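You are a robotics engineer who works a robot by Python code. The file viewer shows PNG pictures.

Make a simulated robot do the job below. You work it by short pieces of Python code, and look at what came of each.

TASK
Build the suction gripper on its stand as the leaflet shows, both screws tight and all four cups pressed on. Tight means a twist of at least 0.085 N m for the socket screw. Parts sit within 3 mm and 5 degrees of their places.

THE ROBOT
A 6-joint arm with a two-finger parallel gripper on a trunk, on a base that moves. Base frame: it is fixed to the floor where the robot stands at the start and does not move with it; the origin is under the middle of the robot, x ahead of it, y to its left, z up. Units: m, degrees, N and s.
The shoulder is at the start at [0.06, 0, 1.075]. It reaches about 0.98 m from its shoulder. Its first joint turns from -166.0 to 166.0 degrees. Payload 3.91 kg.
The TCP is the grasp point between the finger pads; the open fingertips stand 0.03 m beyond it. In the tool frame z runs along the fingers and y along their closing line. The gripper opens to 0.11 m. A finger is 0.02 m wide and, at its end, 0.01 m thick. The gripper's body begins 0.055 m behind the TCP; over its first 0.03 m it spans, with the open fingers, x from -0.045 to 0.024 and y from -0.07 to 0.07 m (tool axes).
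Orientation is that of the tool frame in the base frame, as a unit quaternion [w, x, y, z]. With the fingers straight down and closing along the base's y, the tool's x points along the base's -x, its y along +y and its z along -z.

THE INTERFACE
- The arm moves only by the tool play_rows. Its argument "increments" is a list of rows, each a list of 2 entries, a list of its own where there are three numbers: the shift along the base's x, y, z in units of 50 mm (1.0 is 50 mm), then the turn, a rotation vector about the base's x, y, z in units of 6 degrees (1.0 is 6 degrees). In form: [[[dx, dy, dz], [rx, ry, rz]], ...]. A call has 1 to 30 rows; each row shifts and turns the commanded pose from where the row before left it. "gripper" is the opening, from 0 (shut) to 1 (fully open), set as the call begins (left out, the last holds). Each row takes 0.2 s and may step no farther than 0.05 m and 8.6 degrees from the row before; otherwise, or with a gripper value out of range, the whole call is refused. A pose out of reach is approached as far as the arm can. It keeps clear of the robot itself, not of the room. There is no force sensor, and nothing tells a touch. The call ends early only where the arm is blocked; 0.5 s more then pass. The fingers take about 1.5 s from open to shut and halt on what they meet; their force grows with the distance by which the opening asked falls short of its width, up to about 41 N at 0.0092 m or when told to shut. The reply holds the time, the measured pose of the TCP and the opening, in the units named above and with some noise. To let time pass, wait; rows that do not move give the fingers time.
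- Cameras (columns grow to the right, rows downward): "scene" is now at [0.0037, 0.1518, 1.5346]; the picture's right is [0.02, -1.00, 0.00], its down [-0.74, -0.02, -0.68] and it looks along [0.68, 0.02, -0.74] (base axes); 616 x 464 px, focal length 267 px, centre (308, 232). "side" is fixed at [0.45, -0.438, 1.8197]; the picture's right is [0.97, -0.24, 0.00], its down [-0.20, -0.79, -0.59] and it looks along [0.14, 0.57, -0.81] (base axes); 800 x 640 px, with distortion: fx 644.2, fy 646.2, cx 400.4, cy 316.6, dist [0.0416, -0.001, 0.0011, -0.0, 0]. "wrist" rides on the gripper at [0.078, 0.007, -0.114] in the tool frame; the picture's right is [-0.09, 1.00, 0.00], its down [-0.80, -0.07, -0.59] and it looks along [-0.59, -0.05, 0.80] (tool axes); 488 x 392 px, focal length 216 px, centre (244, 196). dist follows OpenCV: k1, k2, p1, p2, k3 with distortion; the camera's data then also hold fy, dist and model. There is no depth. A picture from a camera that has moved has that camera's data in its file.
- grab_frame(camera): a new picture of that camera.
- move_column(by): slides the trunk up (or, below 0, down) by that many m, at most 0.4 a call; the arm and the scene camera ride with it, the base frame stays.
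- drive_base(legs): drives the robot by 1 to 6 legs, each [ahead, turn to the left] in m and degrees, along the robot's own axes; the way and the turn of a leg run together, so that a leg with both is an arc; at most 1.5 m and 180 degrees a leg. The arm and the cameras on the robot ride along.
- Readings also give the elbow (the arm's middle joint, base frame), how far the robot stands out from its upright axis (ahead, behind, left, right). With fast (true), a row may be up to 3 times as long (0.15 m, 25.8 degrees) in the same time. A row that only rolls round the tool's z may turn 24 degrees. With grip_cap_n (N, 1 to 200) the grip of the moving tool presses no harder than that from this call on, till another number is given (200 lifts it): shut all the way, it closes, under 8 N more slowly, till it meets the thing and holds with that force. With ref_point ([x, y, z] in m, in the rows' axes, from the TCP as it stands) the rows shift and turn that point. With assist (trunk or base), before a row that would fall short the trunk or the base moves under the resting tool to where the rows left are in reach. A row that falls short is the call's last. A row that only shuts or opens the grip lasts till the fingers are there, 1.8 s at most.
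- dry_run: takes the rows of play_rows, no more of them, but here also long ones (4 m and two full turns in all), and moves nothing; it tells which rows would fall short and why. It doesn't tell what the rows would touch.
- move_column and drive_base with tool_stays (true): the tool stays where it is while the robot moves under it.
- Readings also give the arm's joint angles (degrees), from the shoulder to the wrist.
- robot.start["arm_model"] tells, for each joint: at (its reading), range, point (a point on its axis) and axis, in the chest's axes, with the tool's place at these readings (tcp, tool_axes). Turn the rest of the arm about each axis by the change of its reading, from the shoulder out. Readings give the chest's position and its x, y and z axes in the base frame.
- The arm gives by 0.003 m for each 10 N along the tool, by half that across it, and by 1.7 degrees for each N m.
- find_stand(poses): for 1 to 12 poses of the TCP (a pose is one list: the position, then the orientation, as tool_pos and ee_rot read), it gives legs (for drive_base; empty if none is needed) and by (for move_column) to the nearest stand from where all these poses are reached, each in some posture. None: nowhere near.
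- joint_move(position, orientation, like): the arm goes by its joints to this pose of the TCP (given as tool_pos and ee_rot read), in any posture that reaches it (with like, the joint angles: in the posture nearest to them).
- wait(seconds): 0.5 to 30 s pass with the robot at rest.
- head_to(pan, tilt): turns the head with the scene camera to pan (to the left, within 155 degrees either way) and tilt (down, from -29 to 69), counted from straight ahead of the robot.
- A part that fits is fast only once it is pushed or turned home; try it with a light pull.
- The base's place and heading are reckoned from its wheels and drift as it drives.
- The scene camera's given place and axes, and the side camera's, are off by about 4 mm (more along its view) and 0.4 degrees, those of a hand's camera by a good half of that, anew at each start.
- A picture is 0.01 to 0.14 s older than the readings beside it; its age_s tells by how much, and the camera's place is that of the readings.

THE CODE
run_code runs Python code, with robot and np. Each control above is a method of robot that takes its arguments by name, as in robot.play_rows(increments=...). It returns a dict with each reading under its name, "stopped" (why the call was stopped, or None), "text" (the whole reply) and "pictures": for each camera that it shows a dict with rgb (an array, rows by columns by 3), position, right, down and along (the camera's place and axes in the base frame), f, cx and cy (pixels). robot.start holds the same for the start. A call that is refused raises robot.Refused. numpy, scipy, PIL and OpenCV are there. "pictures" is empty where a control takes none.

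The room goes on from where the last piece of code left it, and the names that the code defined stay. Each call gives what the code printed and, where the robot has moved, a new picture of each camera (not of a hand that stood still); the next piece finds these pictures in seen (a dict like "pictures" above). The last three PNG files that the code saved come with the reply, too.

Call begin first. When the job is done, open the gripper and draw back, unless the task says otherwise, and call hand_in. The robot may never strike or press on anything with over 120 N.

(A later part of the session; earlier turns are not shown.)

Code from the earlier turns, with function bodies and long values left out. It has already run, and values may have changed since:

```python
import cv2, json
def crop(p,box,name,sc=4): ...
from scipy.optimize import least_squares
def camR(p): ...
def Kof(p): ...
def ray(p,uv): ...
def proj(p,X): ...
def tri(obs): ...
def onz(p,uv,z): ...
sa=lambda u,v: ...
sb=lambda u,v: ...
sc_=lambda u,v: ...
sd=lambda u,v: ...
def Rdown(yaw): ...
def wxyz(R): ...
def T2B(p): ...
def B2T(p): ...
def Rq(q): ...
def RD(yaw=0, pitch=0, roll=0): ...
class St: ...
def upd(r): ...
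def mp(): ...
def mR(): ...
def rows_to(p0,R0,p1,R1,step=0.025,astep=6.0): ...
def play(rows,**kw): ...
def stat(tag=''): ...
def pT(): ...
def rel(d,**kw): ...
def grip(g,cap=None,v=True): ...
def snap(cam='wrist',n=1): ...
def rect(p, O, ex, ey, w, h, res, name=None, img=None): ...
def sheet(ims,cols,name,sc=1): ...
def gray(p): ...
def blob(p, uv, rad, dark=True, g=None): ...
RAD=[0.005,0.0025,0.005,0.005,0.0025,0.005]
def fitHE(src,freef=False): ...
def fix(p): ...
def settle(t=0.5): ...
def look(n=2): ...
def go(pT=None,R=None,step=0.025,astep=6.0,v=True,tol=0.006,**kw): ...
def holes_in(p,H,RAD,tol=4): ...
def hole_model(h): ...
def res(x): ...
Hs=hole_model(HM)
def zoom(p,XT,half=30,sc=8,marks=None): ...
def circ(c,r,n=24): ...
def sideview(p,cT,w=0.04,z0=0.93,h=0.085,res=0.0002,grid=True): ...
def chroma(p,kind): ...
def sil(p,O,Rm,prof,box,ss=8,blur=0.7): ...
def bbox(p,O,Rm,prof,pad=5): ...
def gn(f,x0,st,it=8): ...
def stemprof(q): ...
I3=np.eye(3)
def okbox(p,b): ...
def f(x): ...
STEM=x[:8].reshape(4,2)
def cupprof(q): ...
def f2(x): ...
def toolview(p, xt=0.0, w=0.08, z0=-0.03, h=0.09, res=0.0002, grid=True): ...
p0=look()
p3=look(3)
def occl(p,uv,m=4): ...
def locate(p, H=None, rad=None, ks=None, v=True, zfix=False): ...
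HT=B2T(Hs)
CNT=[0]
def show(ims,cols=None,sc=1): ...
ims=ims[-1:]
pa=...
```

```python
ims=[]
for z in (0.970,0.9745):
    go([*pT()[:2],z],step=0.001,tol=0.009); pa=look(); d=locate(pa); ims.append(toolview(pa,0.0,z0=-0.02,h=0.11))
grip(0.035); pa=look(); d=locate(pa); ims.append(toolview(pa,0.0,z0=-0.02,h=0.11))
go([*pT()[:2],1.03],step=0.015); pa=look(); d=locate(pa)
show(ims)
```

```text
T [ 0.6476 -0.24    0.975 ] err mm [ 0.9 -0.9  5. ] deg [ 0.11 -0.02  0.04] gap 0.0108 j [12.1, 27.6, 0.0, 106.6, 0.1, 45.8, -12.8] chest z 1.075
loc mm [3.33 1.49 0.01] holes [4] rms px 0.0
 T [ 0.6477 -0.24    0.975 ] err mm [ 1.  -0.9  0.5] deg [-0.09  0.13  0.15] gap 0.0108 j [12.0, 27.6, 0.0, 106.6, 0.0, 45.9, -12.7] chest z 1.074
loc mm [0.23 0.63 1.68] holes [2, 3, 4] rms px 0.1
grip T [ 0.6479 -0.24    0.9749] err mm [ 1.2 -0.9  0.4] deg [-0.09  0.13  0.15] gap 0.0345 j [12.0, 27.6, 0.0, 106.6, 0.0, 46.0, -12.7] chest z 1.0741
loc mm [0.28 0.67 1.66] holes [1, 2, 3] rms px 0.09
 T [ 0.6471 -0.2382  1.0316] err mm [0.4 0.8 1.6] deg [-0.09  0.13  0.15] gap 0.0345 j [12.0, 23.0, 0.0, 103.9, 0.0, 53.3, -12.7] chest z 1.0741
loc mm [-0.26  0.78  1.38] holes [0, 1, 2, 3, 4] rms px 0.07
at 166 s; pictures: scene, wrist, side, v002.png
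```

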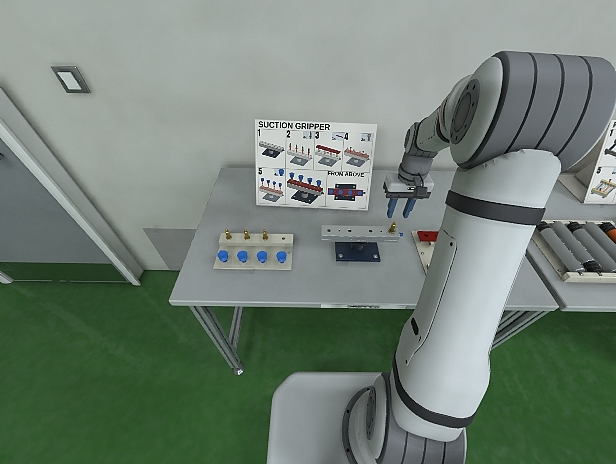

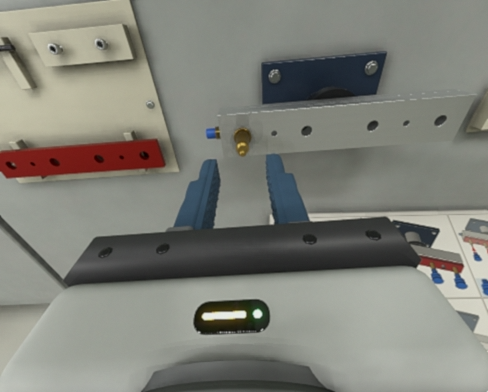

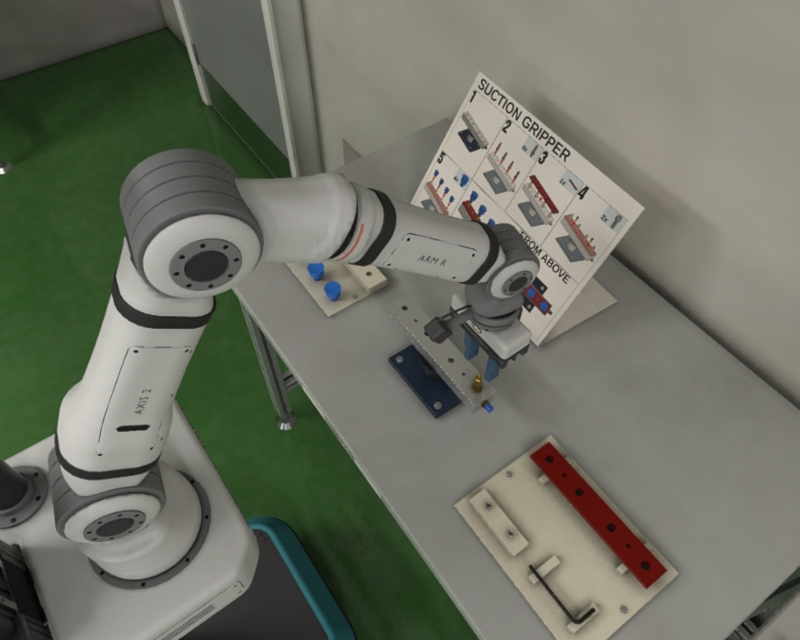

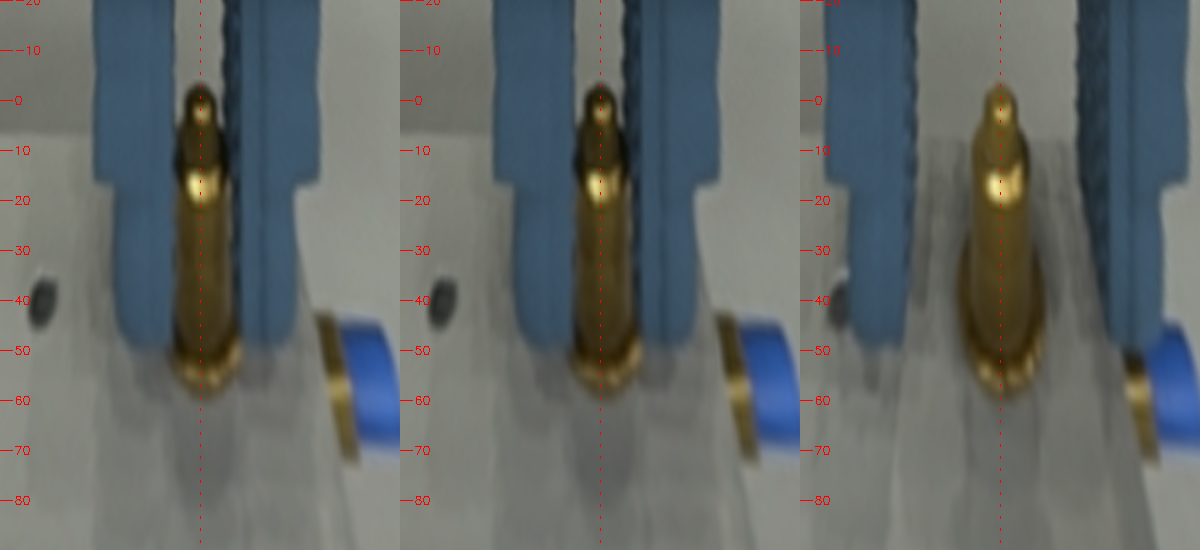

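```python
SP=stemprof([0.0081,0.0025,0.0052,0.0305,0.0029,0.041]); ZH=0.8708
def fitrev(p,cT,prof,kind,free=(0,1),mask=None):
    b=bbox(p,T2B(cT),I3,prof); m=chroma(p,kind)[b[1]:b[3],b[0]:b[2]]
    W=1 if mask is None else mask[b[1]:b[3],b[0]:b[2]]
    def f(x):
        c=np.array(cT,float); c[list(free)]=x
        return ((sil(p,T2B(c),I3,prof,b)-m)*W).ravel()
    x,e=gn(f,np.array(cT)[list(free)],0.0002); c=np.array(cT,float); c[list(free)]=x
    return c,e
print(fitrev(p0,[*STEM[3],ZH],SP,'brass')[0]-B2T(p0['cp']))
def pick_stem(k):
    go([*pT()[:2],1.05],v=False); go([*STEM[k],1.05],v=False,step=0.04); go([*STEM[k],0.95],v=False); go([*STEM[k],0.912],step=0.01,v=False)
    a=look(); c,e=fitrev(a,[*STEM[k],ZH],SP,'brass'); d=c-pT(); print('stem off',d*1000,e)
    assert np.abs(d[:2]).max()<0.004
    rel([d[0]*0.7,d[1]*0.7,0],v=False)
    b=look(); c,e=fitrev(b,[*STEM[k],ZH],SP,'brass'); print('stem off',(c-pT())*1000,e)
    grip(0.0,cap=30); settle()
    rel([0,0,0.028],step=0.005,v=False); go([*pT()[:2],1.05],v=False); c2=look()
    return [toolview(q,0.0,z0=-0.02,h=0.11) for q in (b,c2)],c-B2T(b['cp'])
def place_stem(h,off):
    tgt=HT[h,:2]-[off[0],-0.0002]
    go([*tgt,1.05],v=False,step=0.04); go([*tgt,0.998],step=0.01,v=False)
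    for i in range(2):
        a=look(); d=locate(a); e=tgt-(pT()[:2]+d[:2]); print('err',e*1000)
        if np.abs(e).max()<0.0003: break
        rel([e[0]*0.7,e[1]*0.7,-0.001],v=False)
    ims=[toolview(a,0.0,z0=-0.02,h=0.11)]
    go([*pT()[:2],0.986],step=0.001,tol=0.0035)
    go([*pT()[:2],0.977],step=0.0015,tol=0.0045)
    go([*pT()[:2],0.971],step=0.001,tol=0.009); ims.append(toolview(look(),0.0,z0=-0.02,h=0.11))
    z=mp()[2]; assert z<0.9775
    go([*pT()[:2],0.9745],step=0.001,v=False); grip(0.035); a=look(); locate(a); ims.append(toolview(a,0.0,z0=-0.02,h=0.11))
    go([*pT()[:2],1.03],step=0.015)
    return ims
i1,off=pick_stem(2); i2=place_stem(3,off); show(i1+i2,sc=0.8)
```

```text
[ 0.0003 -0.001  -0.0412]
stem off [  0.465   -0.9256 -41.2   ] 0.13230418
stem off [ -0.2326   0.0135 -41.2   ] 0.1322144
grip T [0.6719 0.157  0.9127] err mm [-0.5 -0.   0.7] deg [-0.07 -0.34  0.01] gap 0.0107 j [-29.2, 42.6, 0.0, 90.7, -0.2, 46.5, 28.7] chest z 1.0741
loc mm [-0.03 -0.21  0.85] holes [0, 1, 2, 4] rms px 0.05
err [0.0257 0.2125]
 T [ 0.649  -0.1768  0.988 ] err mm [ 1.3 -2.1  2. ] deg [-0.07 -0.34  0.01] gap 0.0107 j [4.9, 25.4, 0.0, 108.2, 0.0, 46.3, -5.5] chest z 1.0741
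 T [ 0.6485 -0.1753  0.9785] err mm [ 0.8 -0.6  1.5] deg [-0.07 -0.34  0.01] gap 0.0107 j [4.9, 26.2, 0.0, 108.6, 0.0, 45.0, -5.5] chest z 1.0741
 T [ 0.6486 -0.1735  0.9759] err mm [0.9 1.2 4.9] deg [ 0.05 -0.36  0.01] gap 0.0107 j [5.0, 26.4, 0.0, 108.6, 0.2, 44.7, -5.8] chest z 1.0743
grip T [ 0.6489 -0.1746  0.9751] err mm [1.3 0.1 0.6] deg [0.   0.   0.01] gap 0.0347 j [4.9, 26.5, 0.0, 108.7, 0.0, 44.7, -5.5] chest z 1.0741
loc mm [0.53 0.06 0.91] holes [0, 1, 2] rms px 0.07
 T [ 0.6484 -0.1744  1.0318] err mm [0.7 0.3 1.8] deg [0.   0.   0.01] gap 0.0347 j [4.8, 21.8, 0.0, 105.9, 0.0, 52.2, -5.5] chest z 1.0741
at 194 s; pictures: scene, wrist, side, v003.png
```

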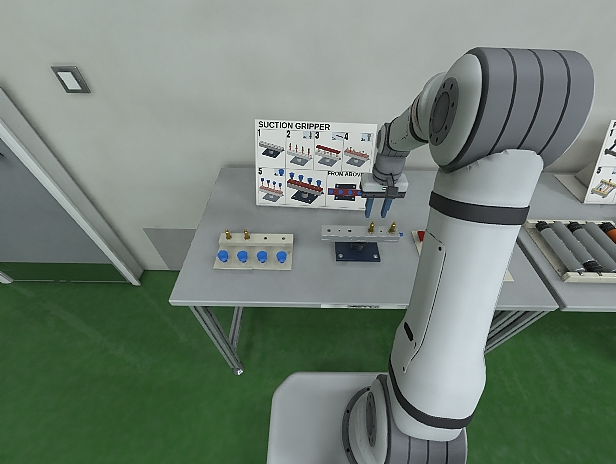

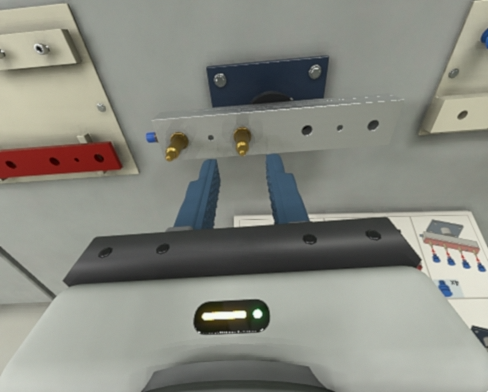

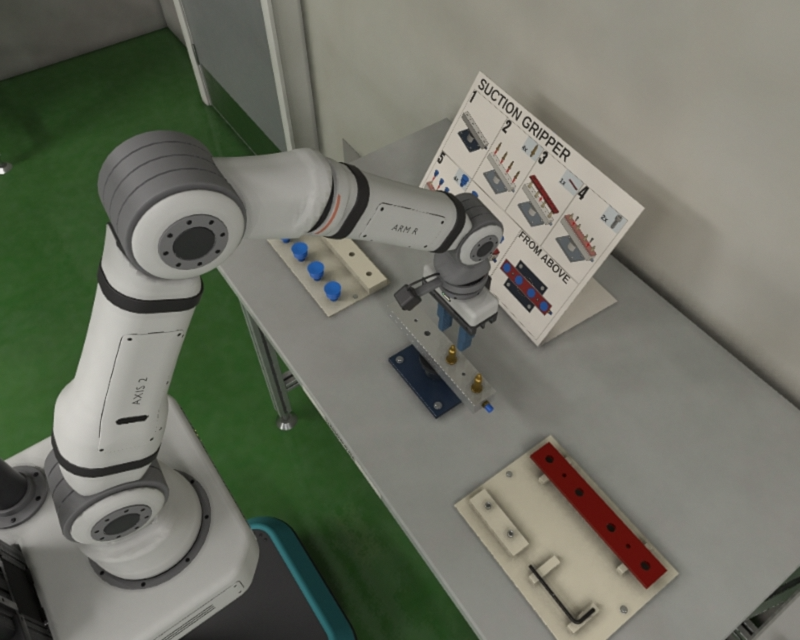

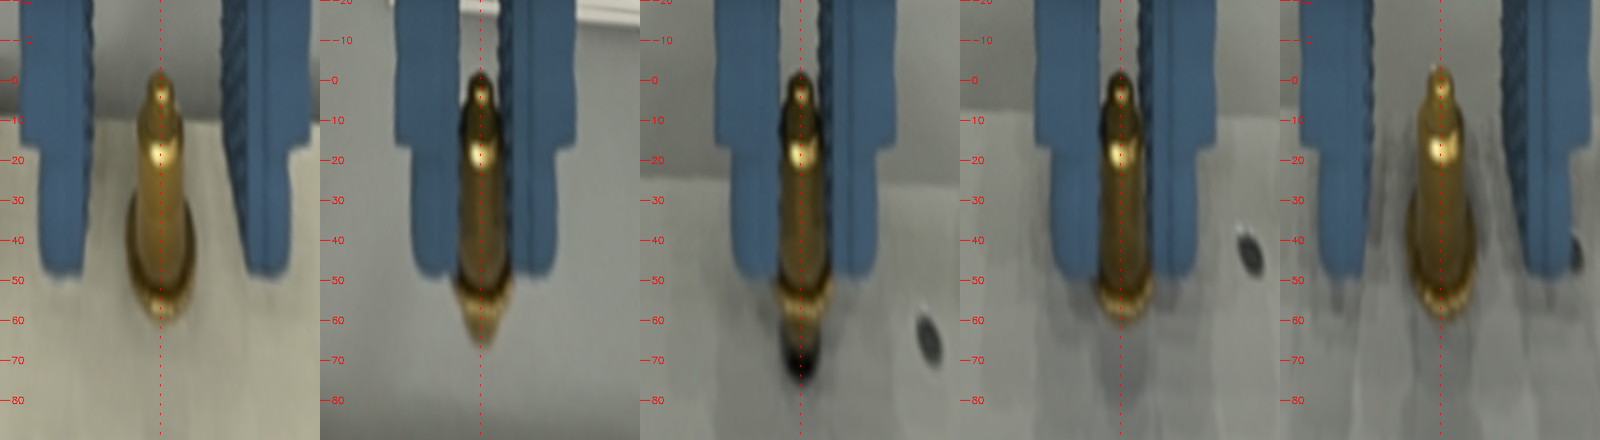

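```python
i1,off=pick_stem(1); i2=place_stem(2,off); show(i1+i2,sc=0.8)
```

```text
stem off [ -1.1802  -0.5699 -41.2   ] 0.12783499
stem off [ -0.8488   0.4156 -41.2   ] 0.1309748
grip T [0.6735 0.2167 0.913 ] err mm [ 1.3 -0.3  1. ] deg [-0.13 -0.09  0.01] gap 0.0105 j [-33.9, 46.5, 0.0, 82.8, -0.1, 50.7, 33.3] chest z 1.0741
loc mm [ 1.18 -0.55  0.89] holes [0, 1, 4] rms px 0.12
err [-1.1833  0.5498]
loc mm [1.2  0.1  1.46] holes [0, 1, 4] rms px 0.15
err [-0.3735 -0.4809]
 T [ 0.6492 -0.1115  0.9878] err mm [ 1.1 -0.7  1.8] deg [-0.13 -0.09  0.01] gap 0.0105 j [-2.5, 25.4, 0.0, 108.3, -0.1, 46.3, 1.9] chest z 1.0741
 T [ 0.6492 -0.1104  0.9784] err mm [1.1 0.3 1.4] deg [-0.13 -0.09  0.01] gap 0.0105 j [-2.5, 26.1, 0.0, 108.7, -0.1, 45.1, 1.9] chest z 1.0741
 T [ 0.649  -0.1095  0.9767] err mm [0.9 1.3 5.7] deg [-0.07 -0.34  0.01] gap 0.0105 j [-2.5, 26.4, 0.0, 108.7, -0.1, 44.8, 1.9] chest z 1.0738
grip T [ 0.6483 -0.1118  0.9749] err mm [ 0.2 -1.   0.4] deg [-0.16 -0.2   0.01] gap 0.0346 j [-2.5, 26.4, 0.0, 108.8, -0.1, 44.6, 1.9] chest z 1.0753
loc mm [ 1.18 -0.1   0.58] holes [0, 4] rms px 0.13
 T [ 0.6475 -0.1101  1.0307] err mm [-0.6  0.7  0.7] deg [-0.16 -0.2   0.01] gap 0.0346 j [-2.5, 21.6, 0.0, 106.1, -0.1, 52.1, 1.9] chest z 1.0753
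at 222 s; pictures: scene, wrist, side, v004.png
```

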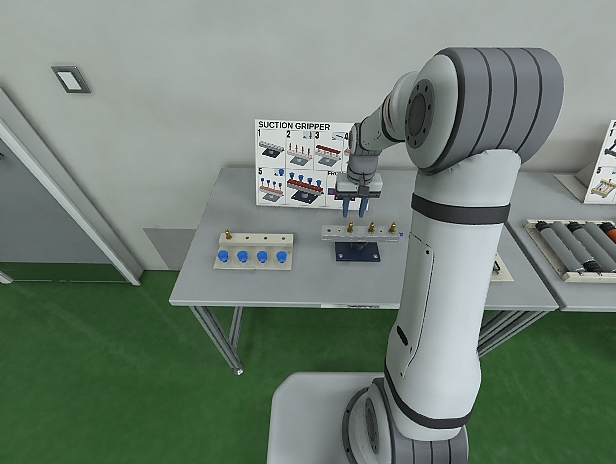

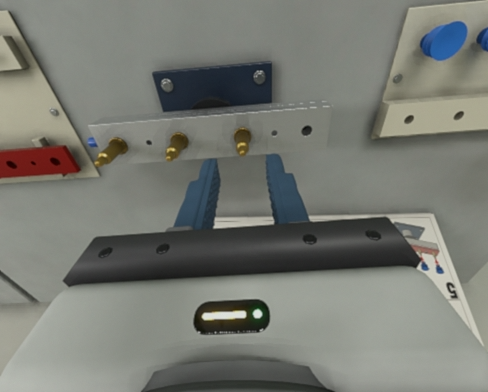

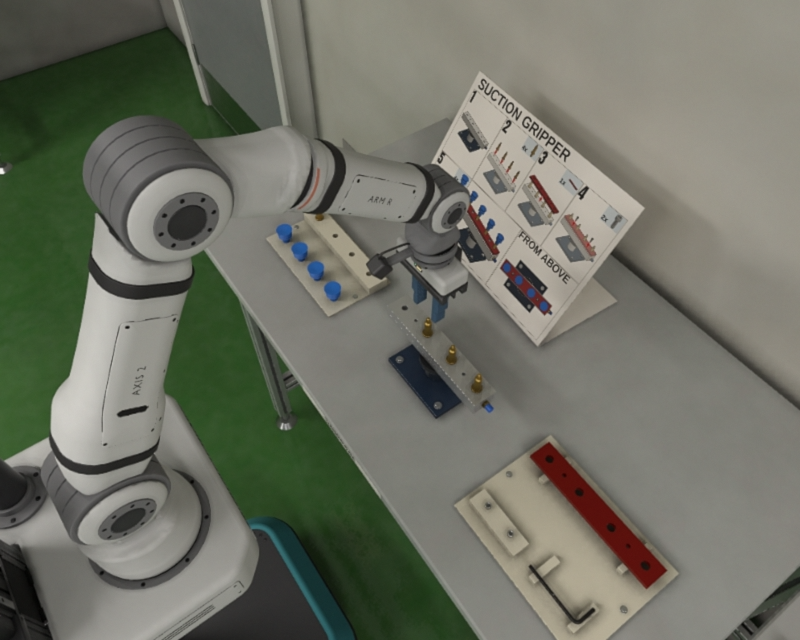

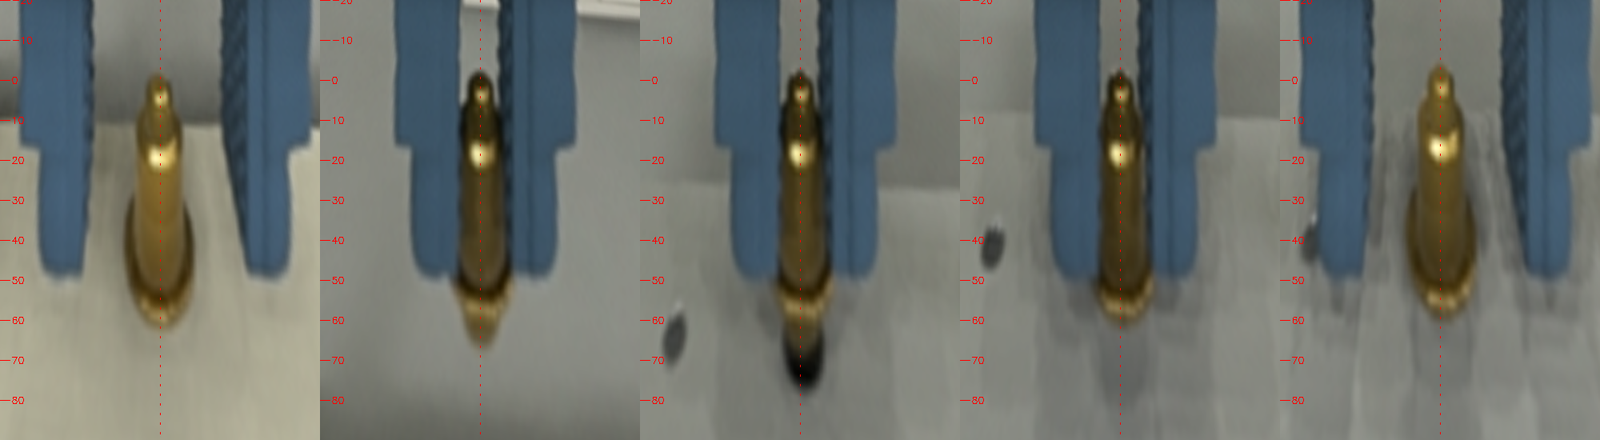

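```python
i1,off=pick_stem(0); off=off*0.6
tgt=HT[0,:2]-[off[0],-0.0002]
go([*tgt,1.05],v=False,step=0.04); go([*tgt,0.998],step=0.01)
a=look(); d=locate(a); print(tgt-(pT()[:2]+d[:2]))
show(i1+[toolview(a,0.0,z0=-0.02,h=0.11)])
```

```text
stem off [ -0.1692   1.16   -41.2   ] 0.12827139
stem off [  0.2542   0.0061 -41.2   ] 0.12724593
grip T [0.673  0.2778 0.9134] err mm [-0.   0.9  1.4] deg [-0.02 -0.11  0.04] gap 0.0108 j [-38.3, 51.1, 0.0, 73.4, -0.1, 55.5, 37.7] chest z 1.0754
 T [ 0.6498 -0.0474  0.9986] err mm [ 0.6 -0.4  0.6] deg [-0.04 -0.22  0.01] gap 0.0108 j [-9.7, 25.1, 0.0, 106.4, -0.1, 48.4, 9.1] chest z 1.0754
loc mm [ 0.84 -0.78  0.72] holes [1, 4] rms px 0.15
[-0.0008  0.0008]
at 239 s; pictures: scene, wrist, side, v005.png
```

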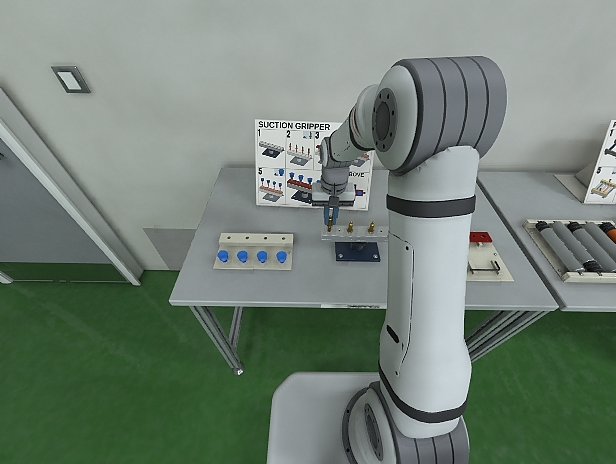

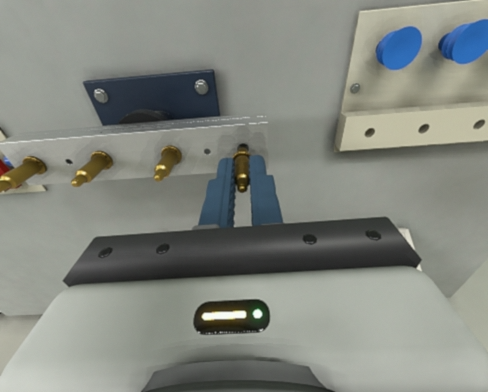

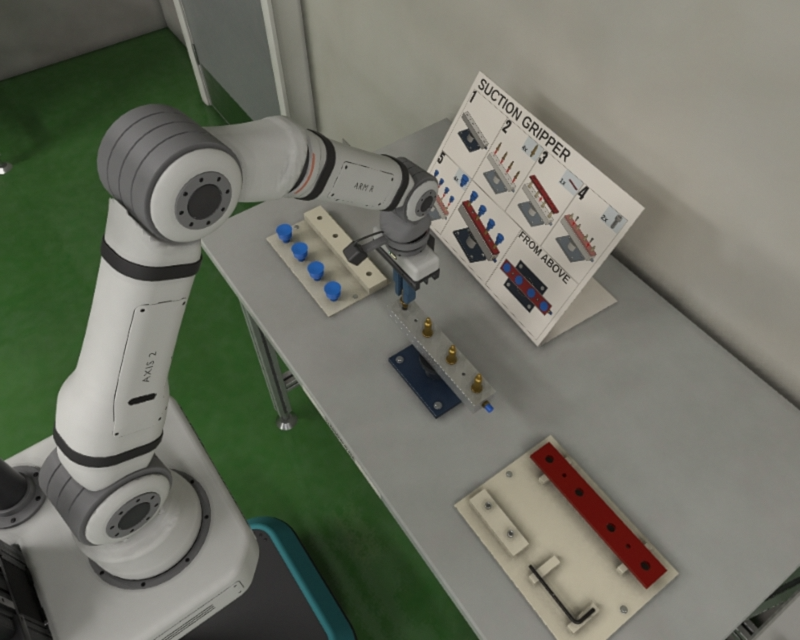

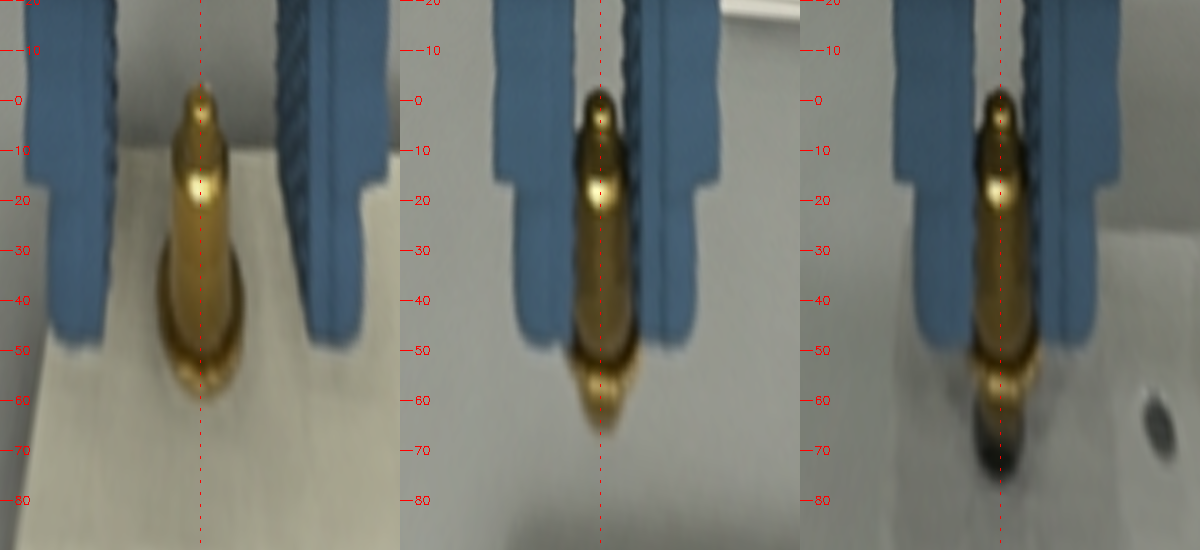

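```python
rel([-0.0003,0.0004,-0.001],v=False)
go([*pT()[:2],0.986],step=0.001,tol=0.0035)
go([*pT()[:2],0.977],step=0.0015,tol=0.0045)
go([*pT()[:2],0.971],step=0.001,tol=0.009); ims=[toolview(look(),0.0,z0=-0.02,h=0.11)]
assert mp()[2]<0.9775
go([*pT()[:2],0.9745],step=0.001,v=False); grip(0.035); a=look(); locate(a); ims.append(toolview(a,0.0,z0=-0.02,h=0.11))
go([*pT()[:2],1.05],step=0.015); grip(0.11)
show(ims)
VB=[]
go([0.64,-0.46,1.05],step=0.04)
for pos,yaw,pit in [([0.70,-0.475,0.96],0,0),([0.70,-0.475,0.96],-90,0),([0.68,-0.475,0.96],-30,0),([0.70,-0.475,0.96],90,0),([0.60,-0.46,0.95],0,0),([0.57,-0.405,0.93],0,0),([0.57,-0.405,0.93],90,0),([0.57,-0.50,0.93],90,0),([0.57,-0.52,0.93],0,0),([0.57,-0.52,0.93],-90,0),([0.56,-0.405,0.93],-90,0),([0.56,-0.46,0.93],0,0),([0.53,-0.46,0.915],0,30)]:
    go(pos,RD(yaw,pit),astep=8,v=False)
    VB.append(look())
show([p['rgb'][:250] for p in VB],3)
```

```text
T [ 0.6493 -0.0472  0.9867] err mm [ 0.5 -0.6  0.7] deg [-0.04 -0.22  0.01] gap 0.0108 j [-9.8, 26.1, 0.0, 107.0, -0.1, 46.8, 9.2] chest z 1.0753
 T [ 0.6487 -0.0464  0.978 ] err mm [-0.2  0.2  1. ] deg [-0.13 -0.09  0.01] gap 0.0108 j [-9.8, 26.9, 0.0, 107.5, -0.1, 45.6, 9.2] chest z 1.0753
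 T [ 0.6488 -0.0464  0.9777] err mm [-0.1  0.1  6.7] deg [ 0.07 -0.25  0.01] gap 0.0108 j [-9.8, 27.1, 0.0, 107.4, -0.1, 45.4, 9.2] chest z 1.0746
Traceback (most recent call last):
  File "code27", line 6, in <module>
    assert mp()[2]<0.9775
           ^^^^^^^^^^^^^^
AssertionError
at 246 s; pictures: scene, wrist, side
```

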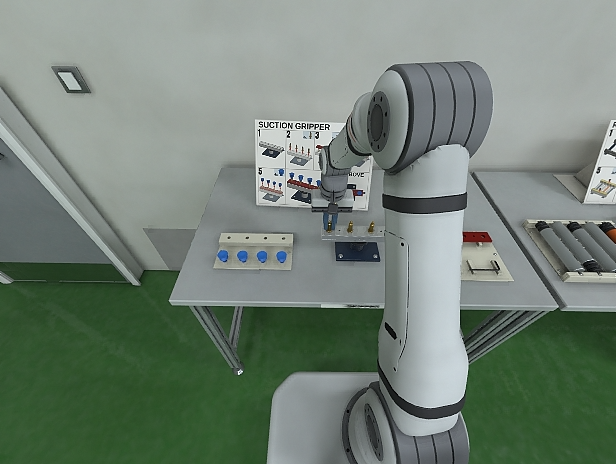

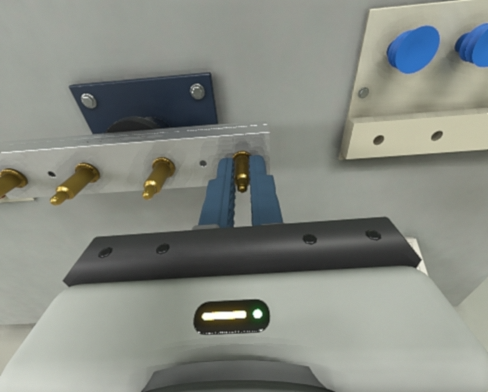

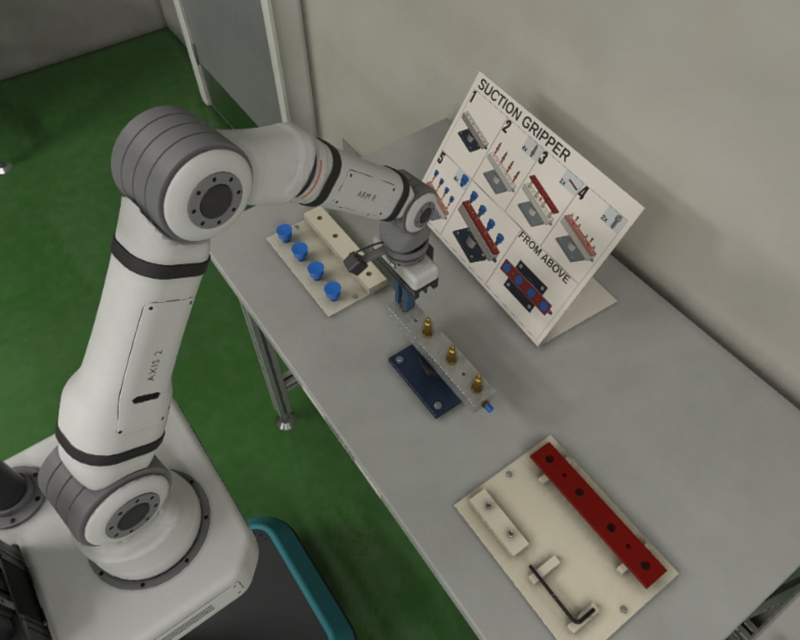

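```python
go([*pT()[:2],0.9755],step=0.001,v=False); grip(0.035); a=look(); locate(a); ims.append(toolview(a,0.0,z0=-0.02,h=0.11))
go([*pT()[:2],1.05],step=0.015); grip(0.11)
go([0.60,-0.143,1.04],RD(0,0),v=False); 
go([0.64,-0.143,1.03],RD(0,25)); a=look(3)
VST=[a]
show([sideview(a,HT[k],z0=0.99,h=0.07) for k in (0,2,3,5)],sc=1.5)
for k in (0,2,3,5): print(fitrev(a,HT[k],SP,'brass',free=(1,2))[0]-HT[k])
```

```text
grip T [ 0.6499 -0.0468  0.9763] err mm [ 1.1 -0.2  0.8] deg [-0.13 -0.09  0.01] gap 0.0347 j [-9.8, 27.1, 0.0, 107.5, -0.1, 45.4, 9.2] chest z 1.0753
loc mm [ 1.46 -1.27  0.01] holes [4] rms px 0.0
 T [ 0.6493 -0.0469  1.0519] err mm [ 0.5 -0.4  1.9] deg [-0.02 -0.11  0.01] gap 0.0347 j [-9.8, 21.1, 0.0, 103.4, -0.1, 55.5, 9.1] chest z 1.0753
grip T [ 0.6495 -0.0466  1.0497] err mm [ 0.7 -0.1 -0.3] deg [-0.13 -0.09  0.01] gap 0.1099 j [-9.7, 21.2, 0.0, 103.4, -0.1, 55.4, 9.1] chest z 1.0753
 T [ 0.6403 -0.1428  1.0301] err mm [0.3 0.2 0.1] deg [-0.15 -0.16 -0.17] gap 0.1099 j [1.5, 12.2, 0.0, 124.2, 2.4, 18.4, -4.2] chest z 1.0754
[ 0.      0.0006 -0.0014]
[ 0.      0.0002 -0.0012]
[ 0.      0.     -0.0016]
[ 0.      0.0001 -0.0015]
at 255 s; pictures: scene, wrist, side, v006.png
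```

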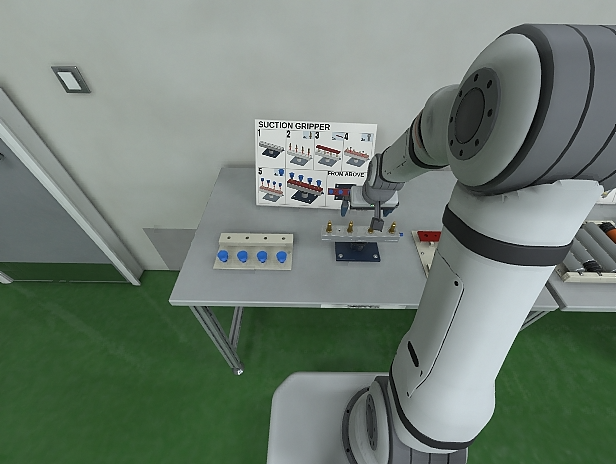

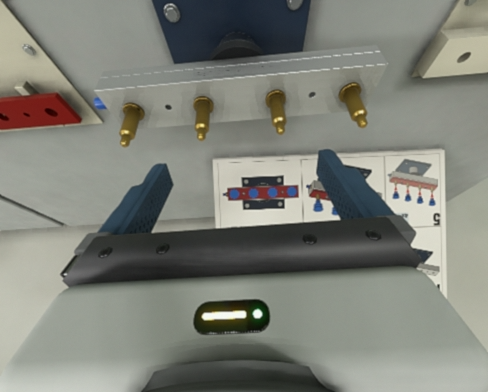

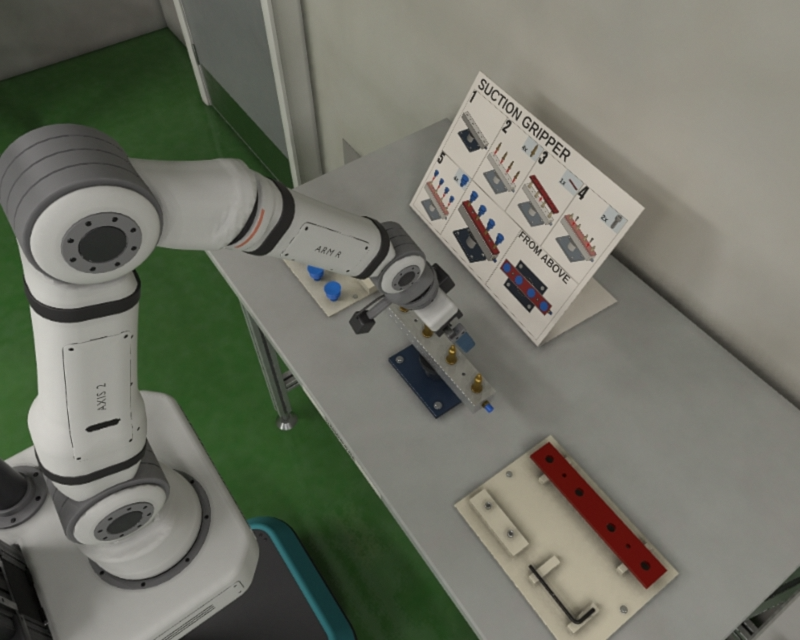

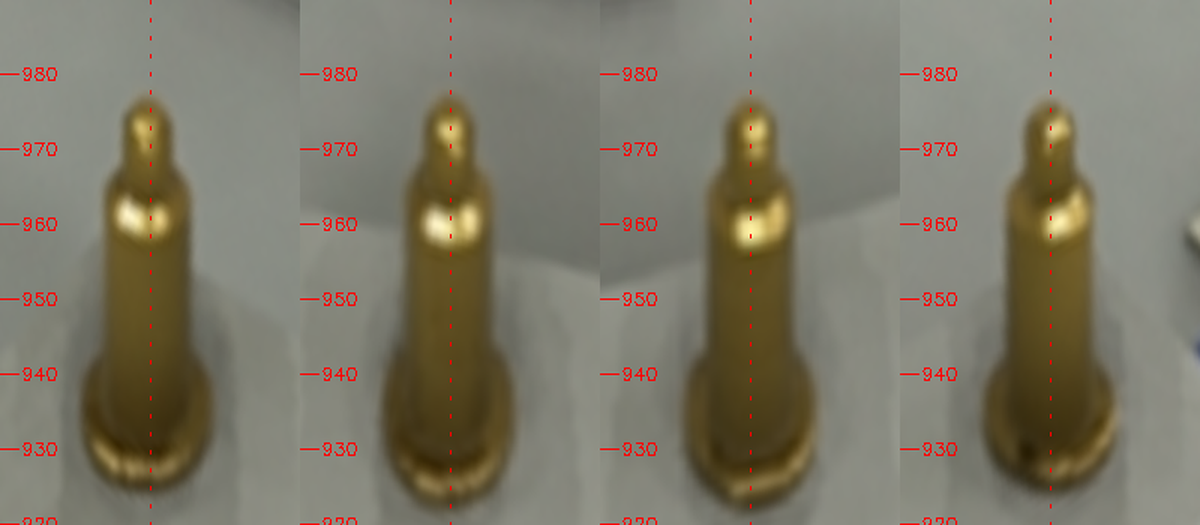

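```python
VB=[]
go([0.64,-0.143,1.06],RD(),v=False)
go([0.64,-0.46,1.06],step=0.04)
for pos,yaw,pit in [([0.70,-0.475,0.96],0,0),([0.70,-0.475,0.96],-90,0),([0.68,-0.475,0.96],-30,0),([0.70,-0.475,0.96],90,0),([0.60,-0.46,0.95],0,0),([0.57,-0.415,0.94],0,0),([0.57,-0.415,0.94],70,0),([0.57,-0.50,0.93],90,0),([0.57,-0.52,0.93],0,0),([0.57,-0.52,0.93],-90,0),([0.56,-0.43,0.94],-90,0),([0.56,-0.46,0.93],0,0),([0.55,-0.46,0.925],0,25)]:
    go(pos,RD(yaw,pit),astep=8,v=False)
    VB.append(look())
show([p['rgb'][:250] for p in VB],3)
```

```text
T [ 0.6394 -0.4606  1.0623] err mm [-0.6 -0.6  2.3] deg [0.   0.   0.01] gap 0.1099 j [33.6, 31.8, 0.0, 84.1, 0.0, 64.2, -34.2] chest z 1.0754
at 292 s; pictures: scene, wrist, side, v007.png
```

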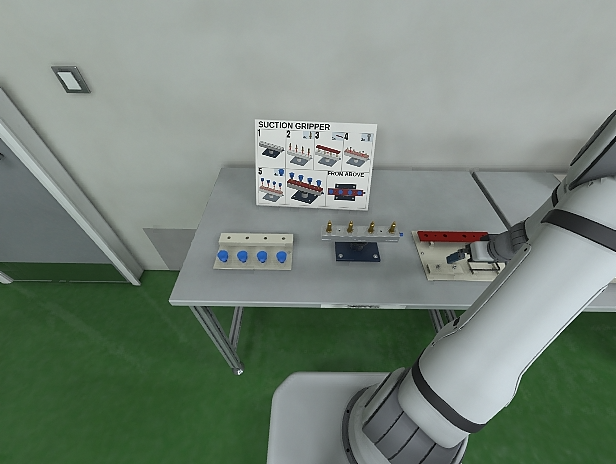

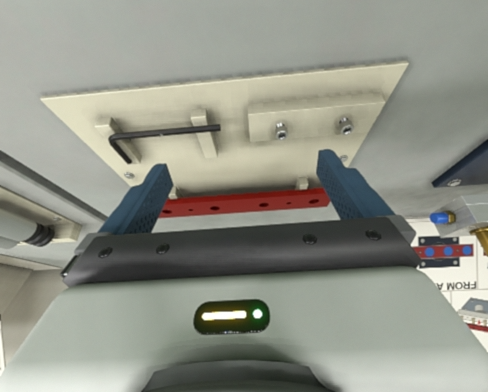

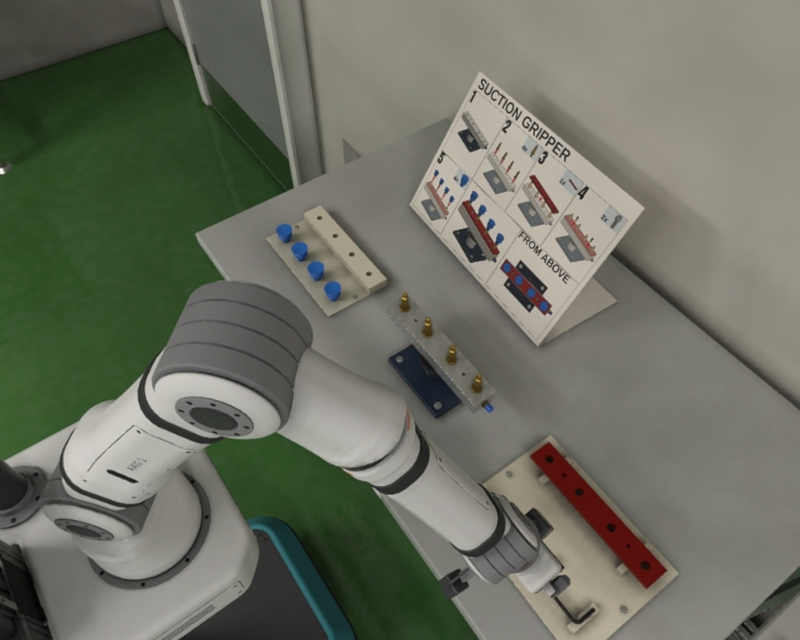

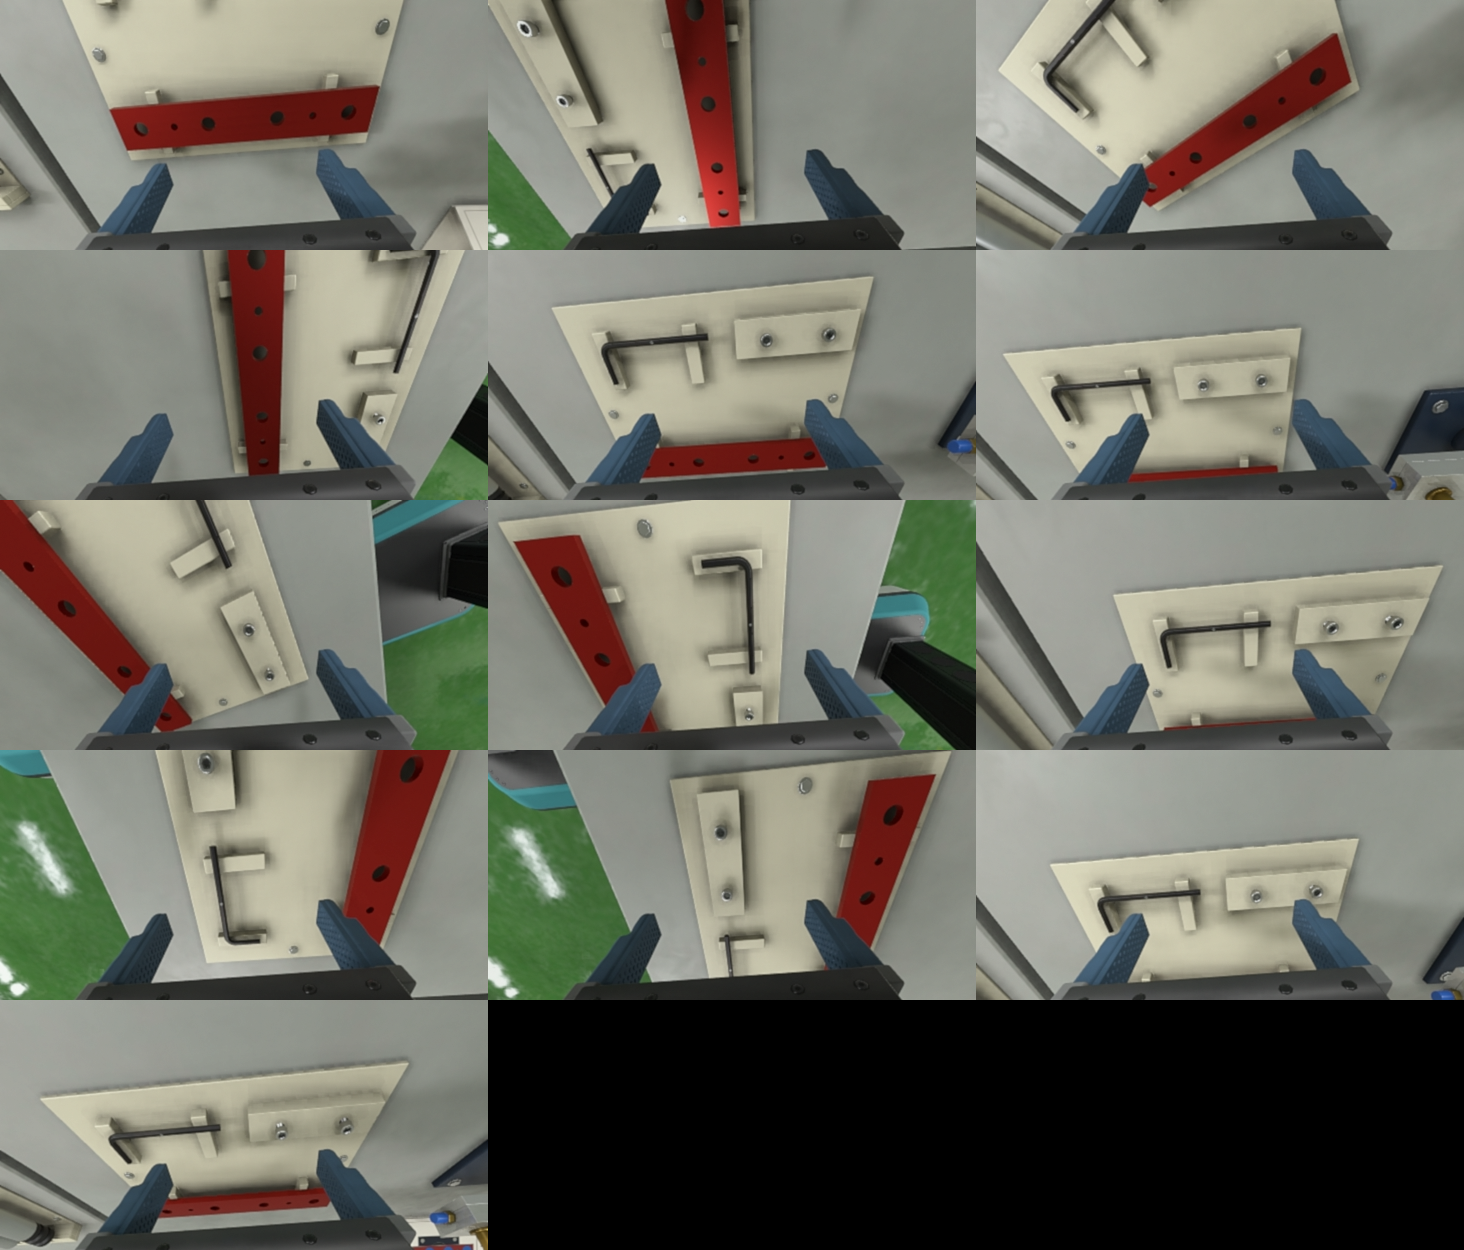

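```python
def topview(p,n1,t1,w,h,z,res=0.0002,grid=True):
    im=rect(p,T2B([n1,t1,z]),T2B([0,-1,0]),T2B([-1,0,0]),w,h,res).copy()
    if grid:
        for t in np.arange(np.floor(t1*100)/100,t1-w,-0.01):
            x=int(round((t1-t)/res)); cv2.line(im,(x,0),(x,8),(0,255,255),1)
            if round(t*100)%2==0: cv2.putText(im,'%d'%round(t*1000),(x-18,22),0,0.4,(0,255,255),1)
        for n in np.arange(np.floor(n1*100)/100,n1-h,-0.01):
            y=int(round((n1-n)/res)); cv2.line(im,(0,y),(8,y),(0,255,255),1); cv2.putText(im,'%d'%round(n*1000),(10,y+4),0,0.4,(0,255,255),1)
    return im
show([topview(VB[i],0.73,-0.34,0.28,0.07,0.87) for i in (0,1,2,3)],1)
show([topview(VB[i],0.61,-0.34,0.28,0.07,0.868) for i in (4,5,8,11,12)],1)
```

```text
at 292 s; pictures: v008.png, v009.png
```

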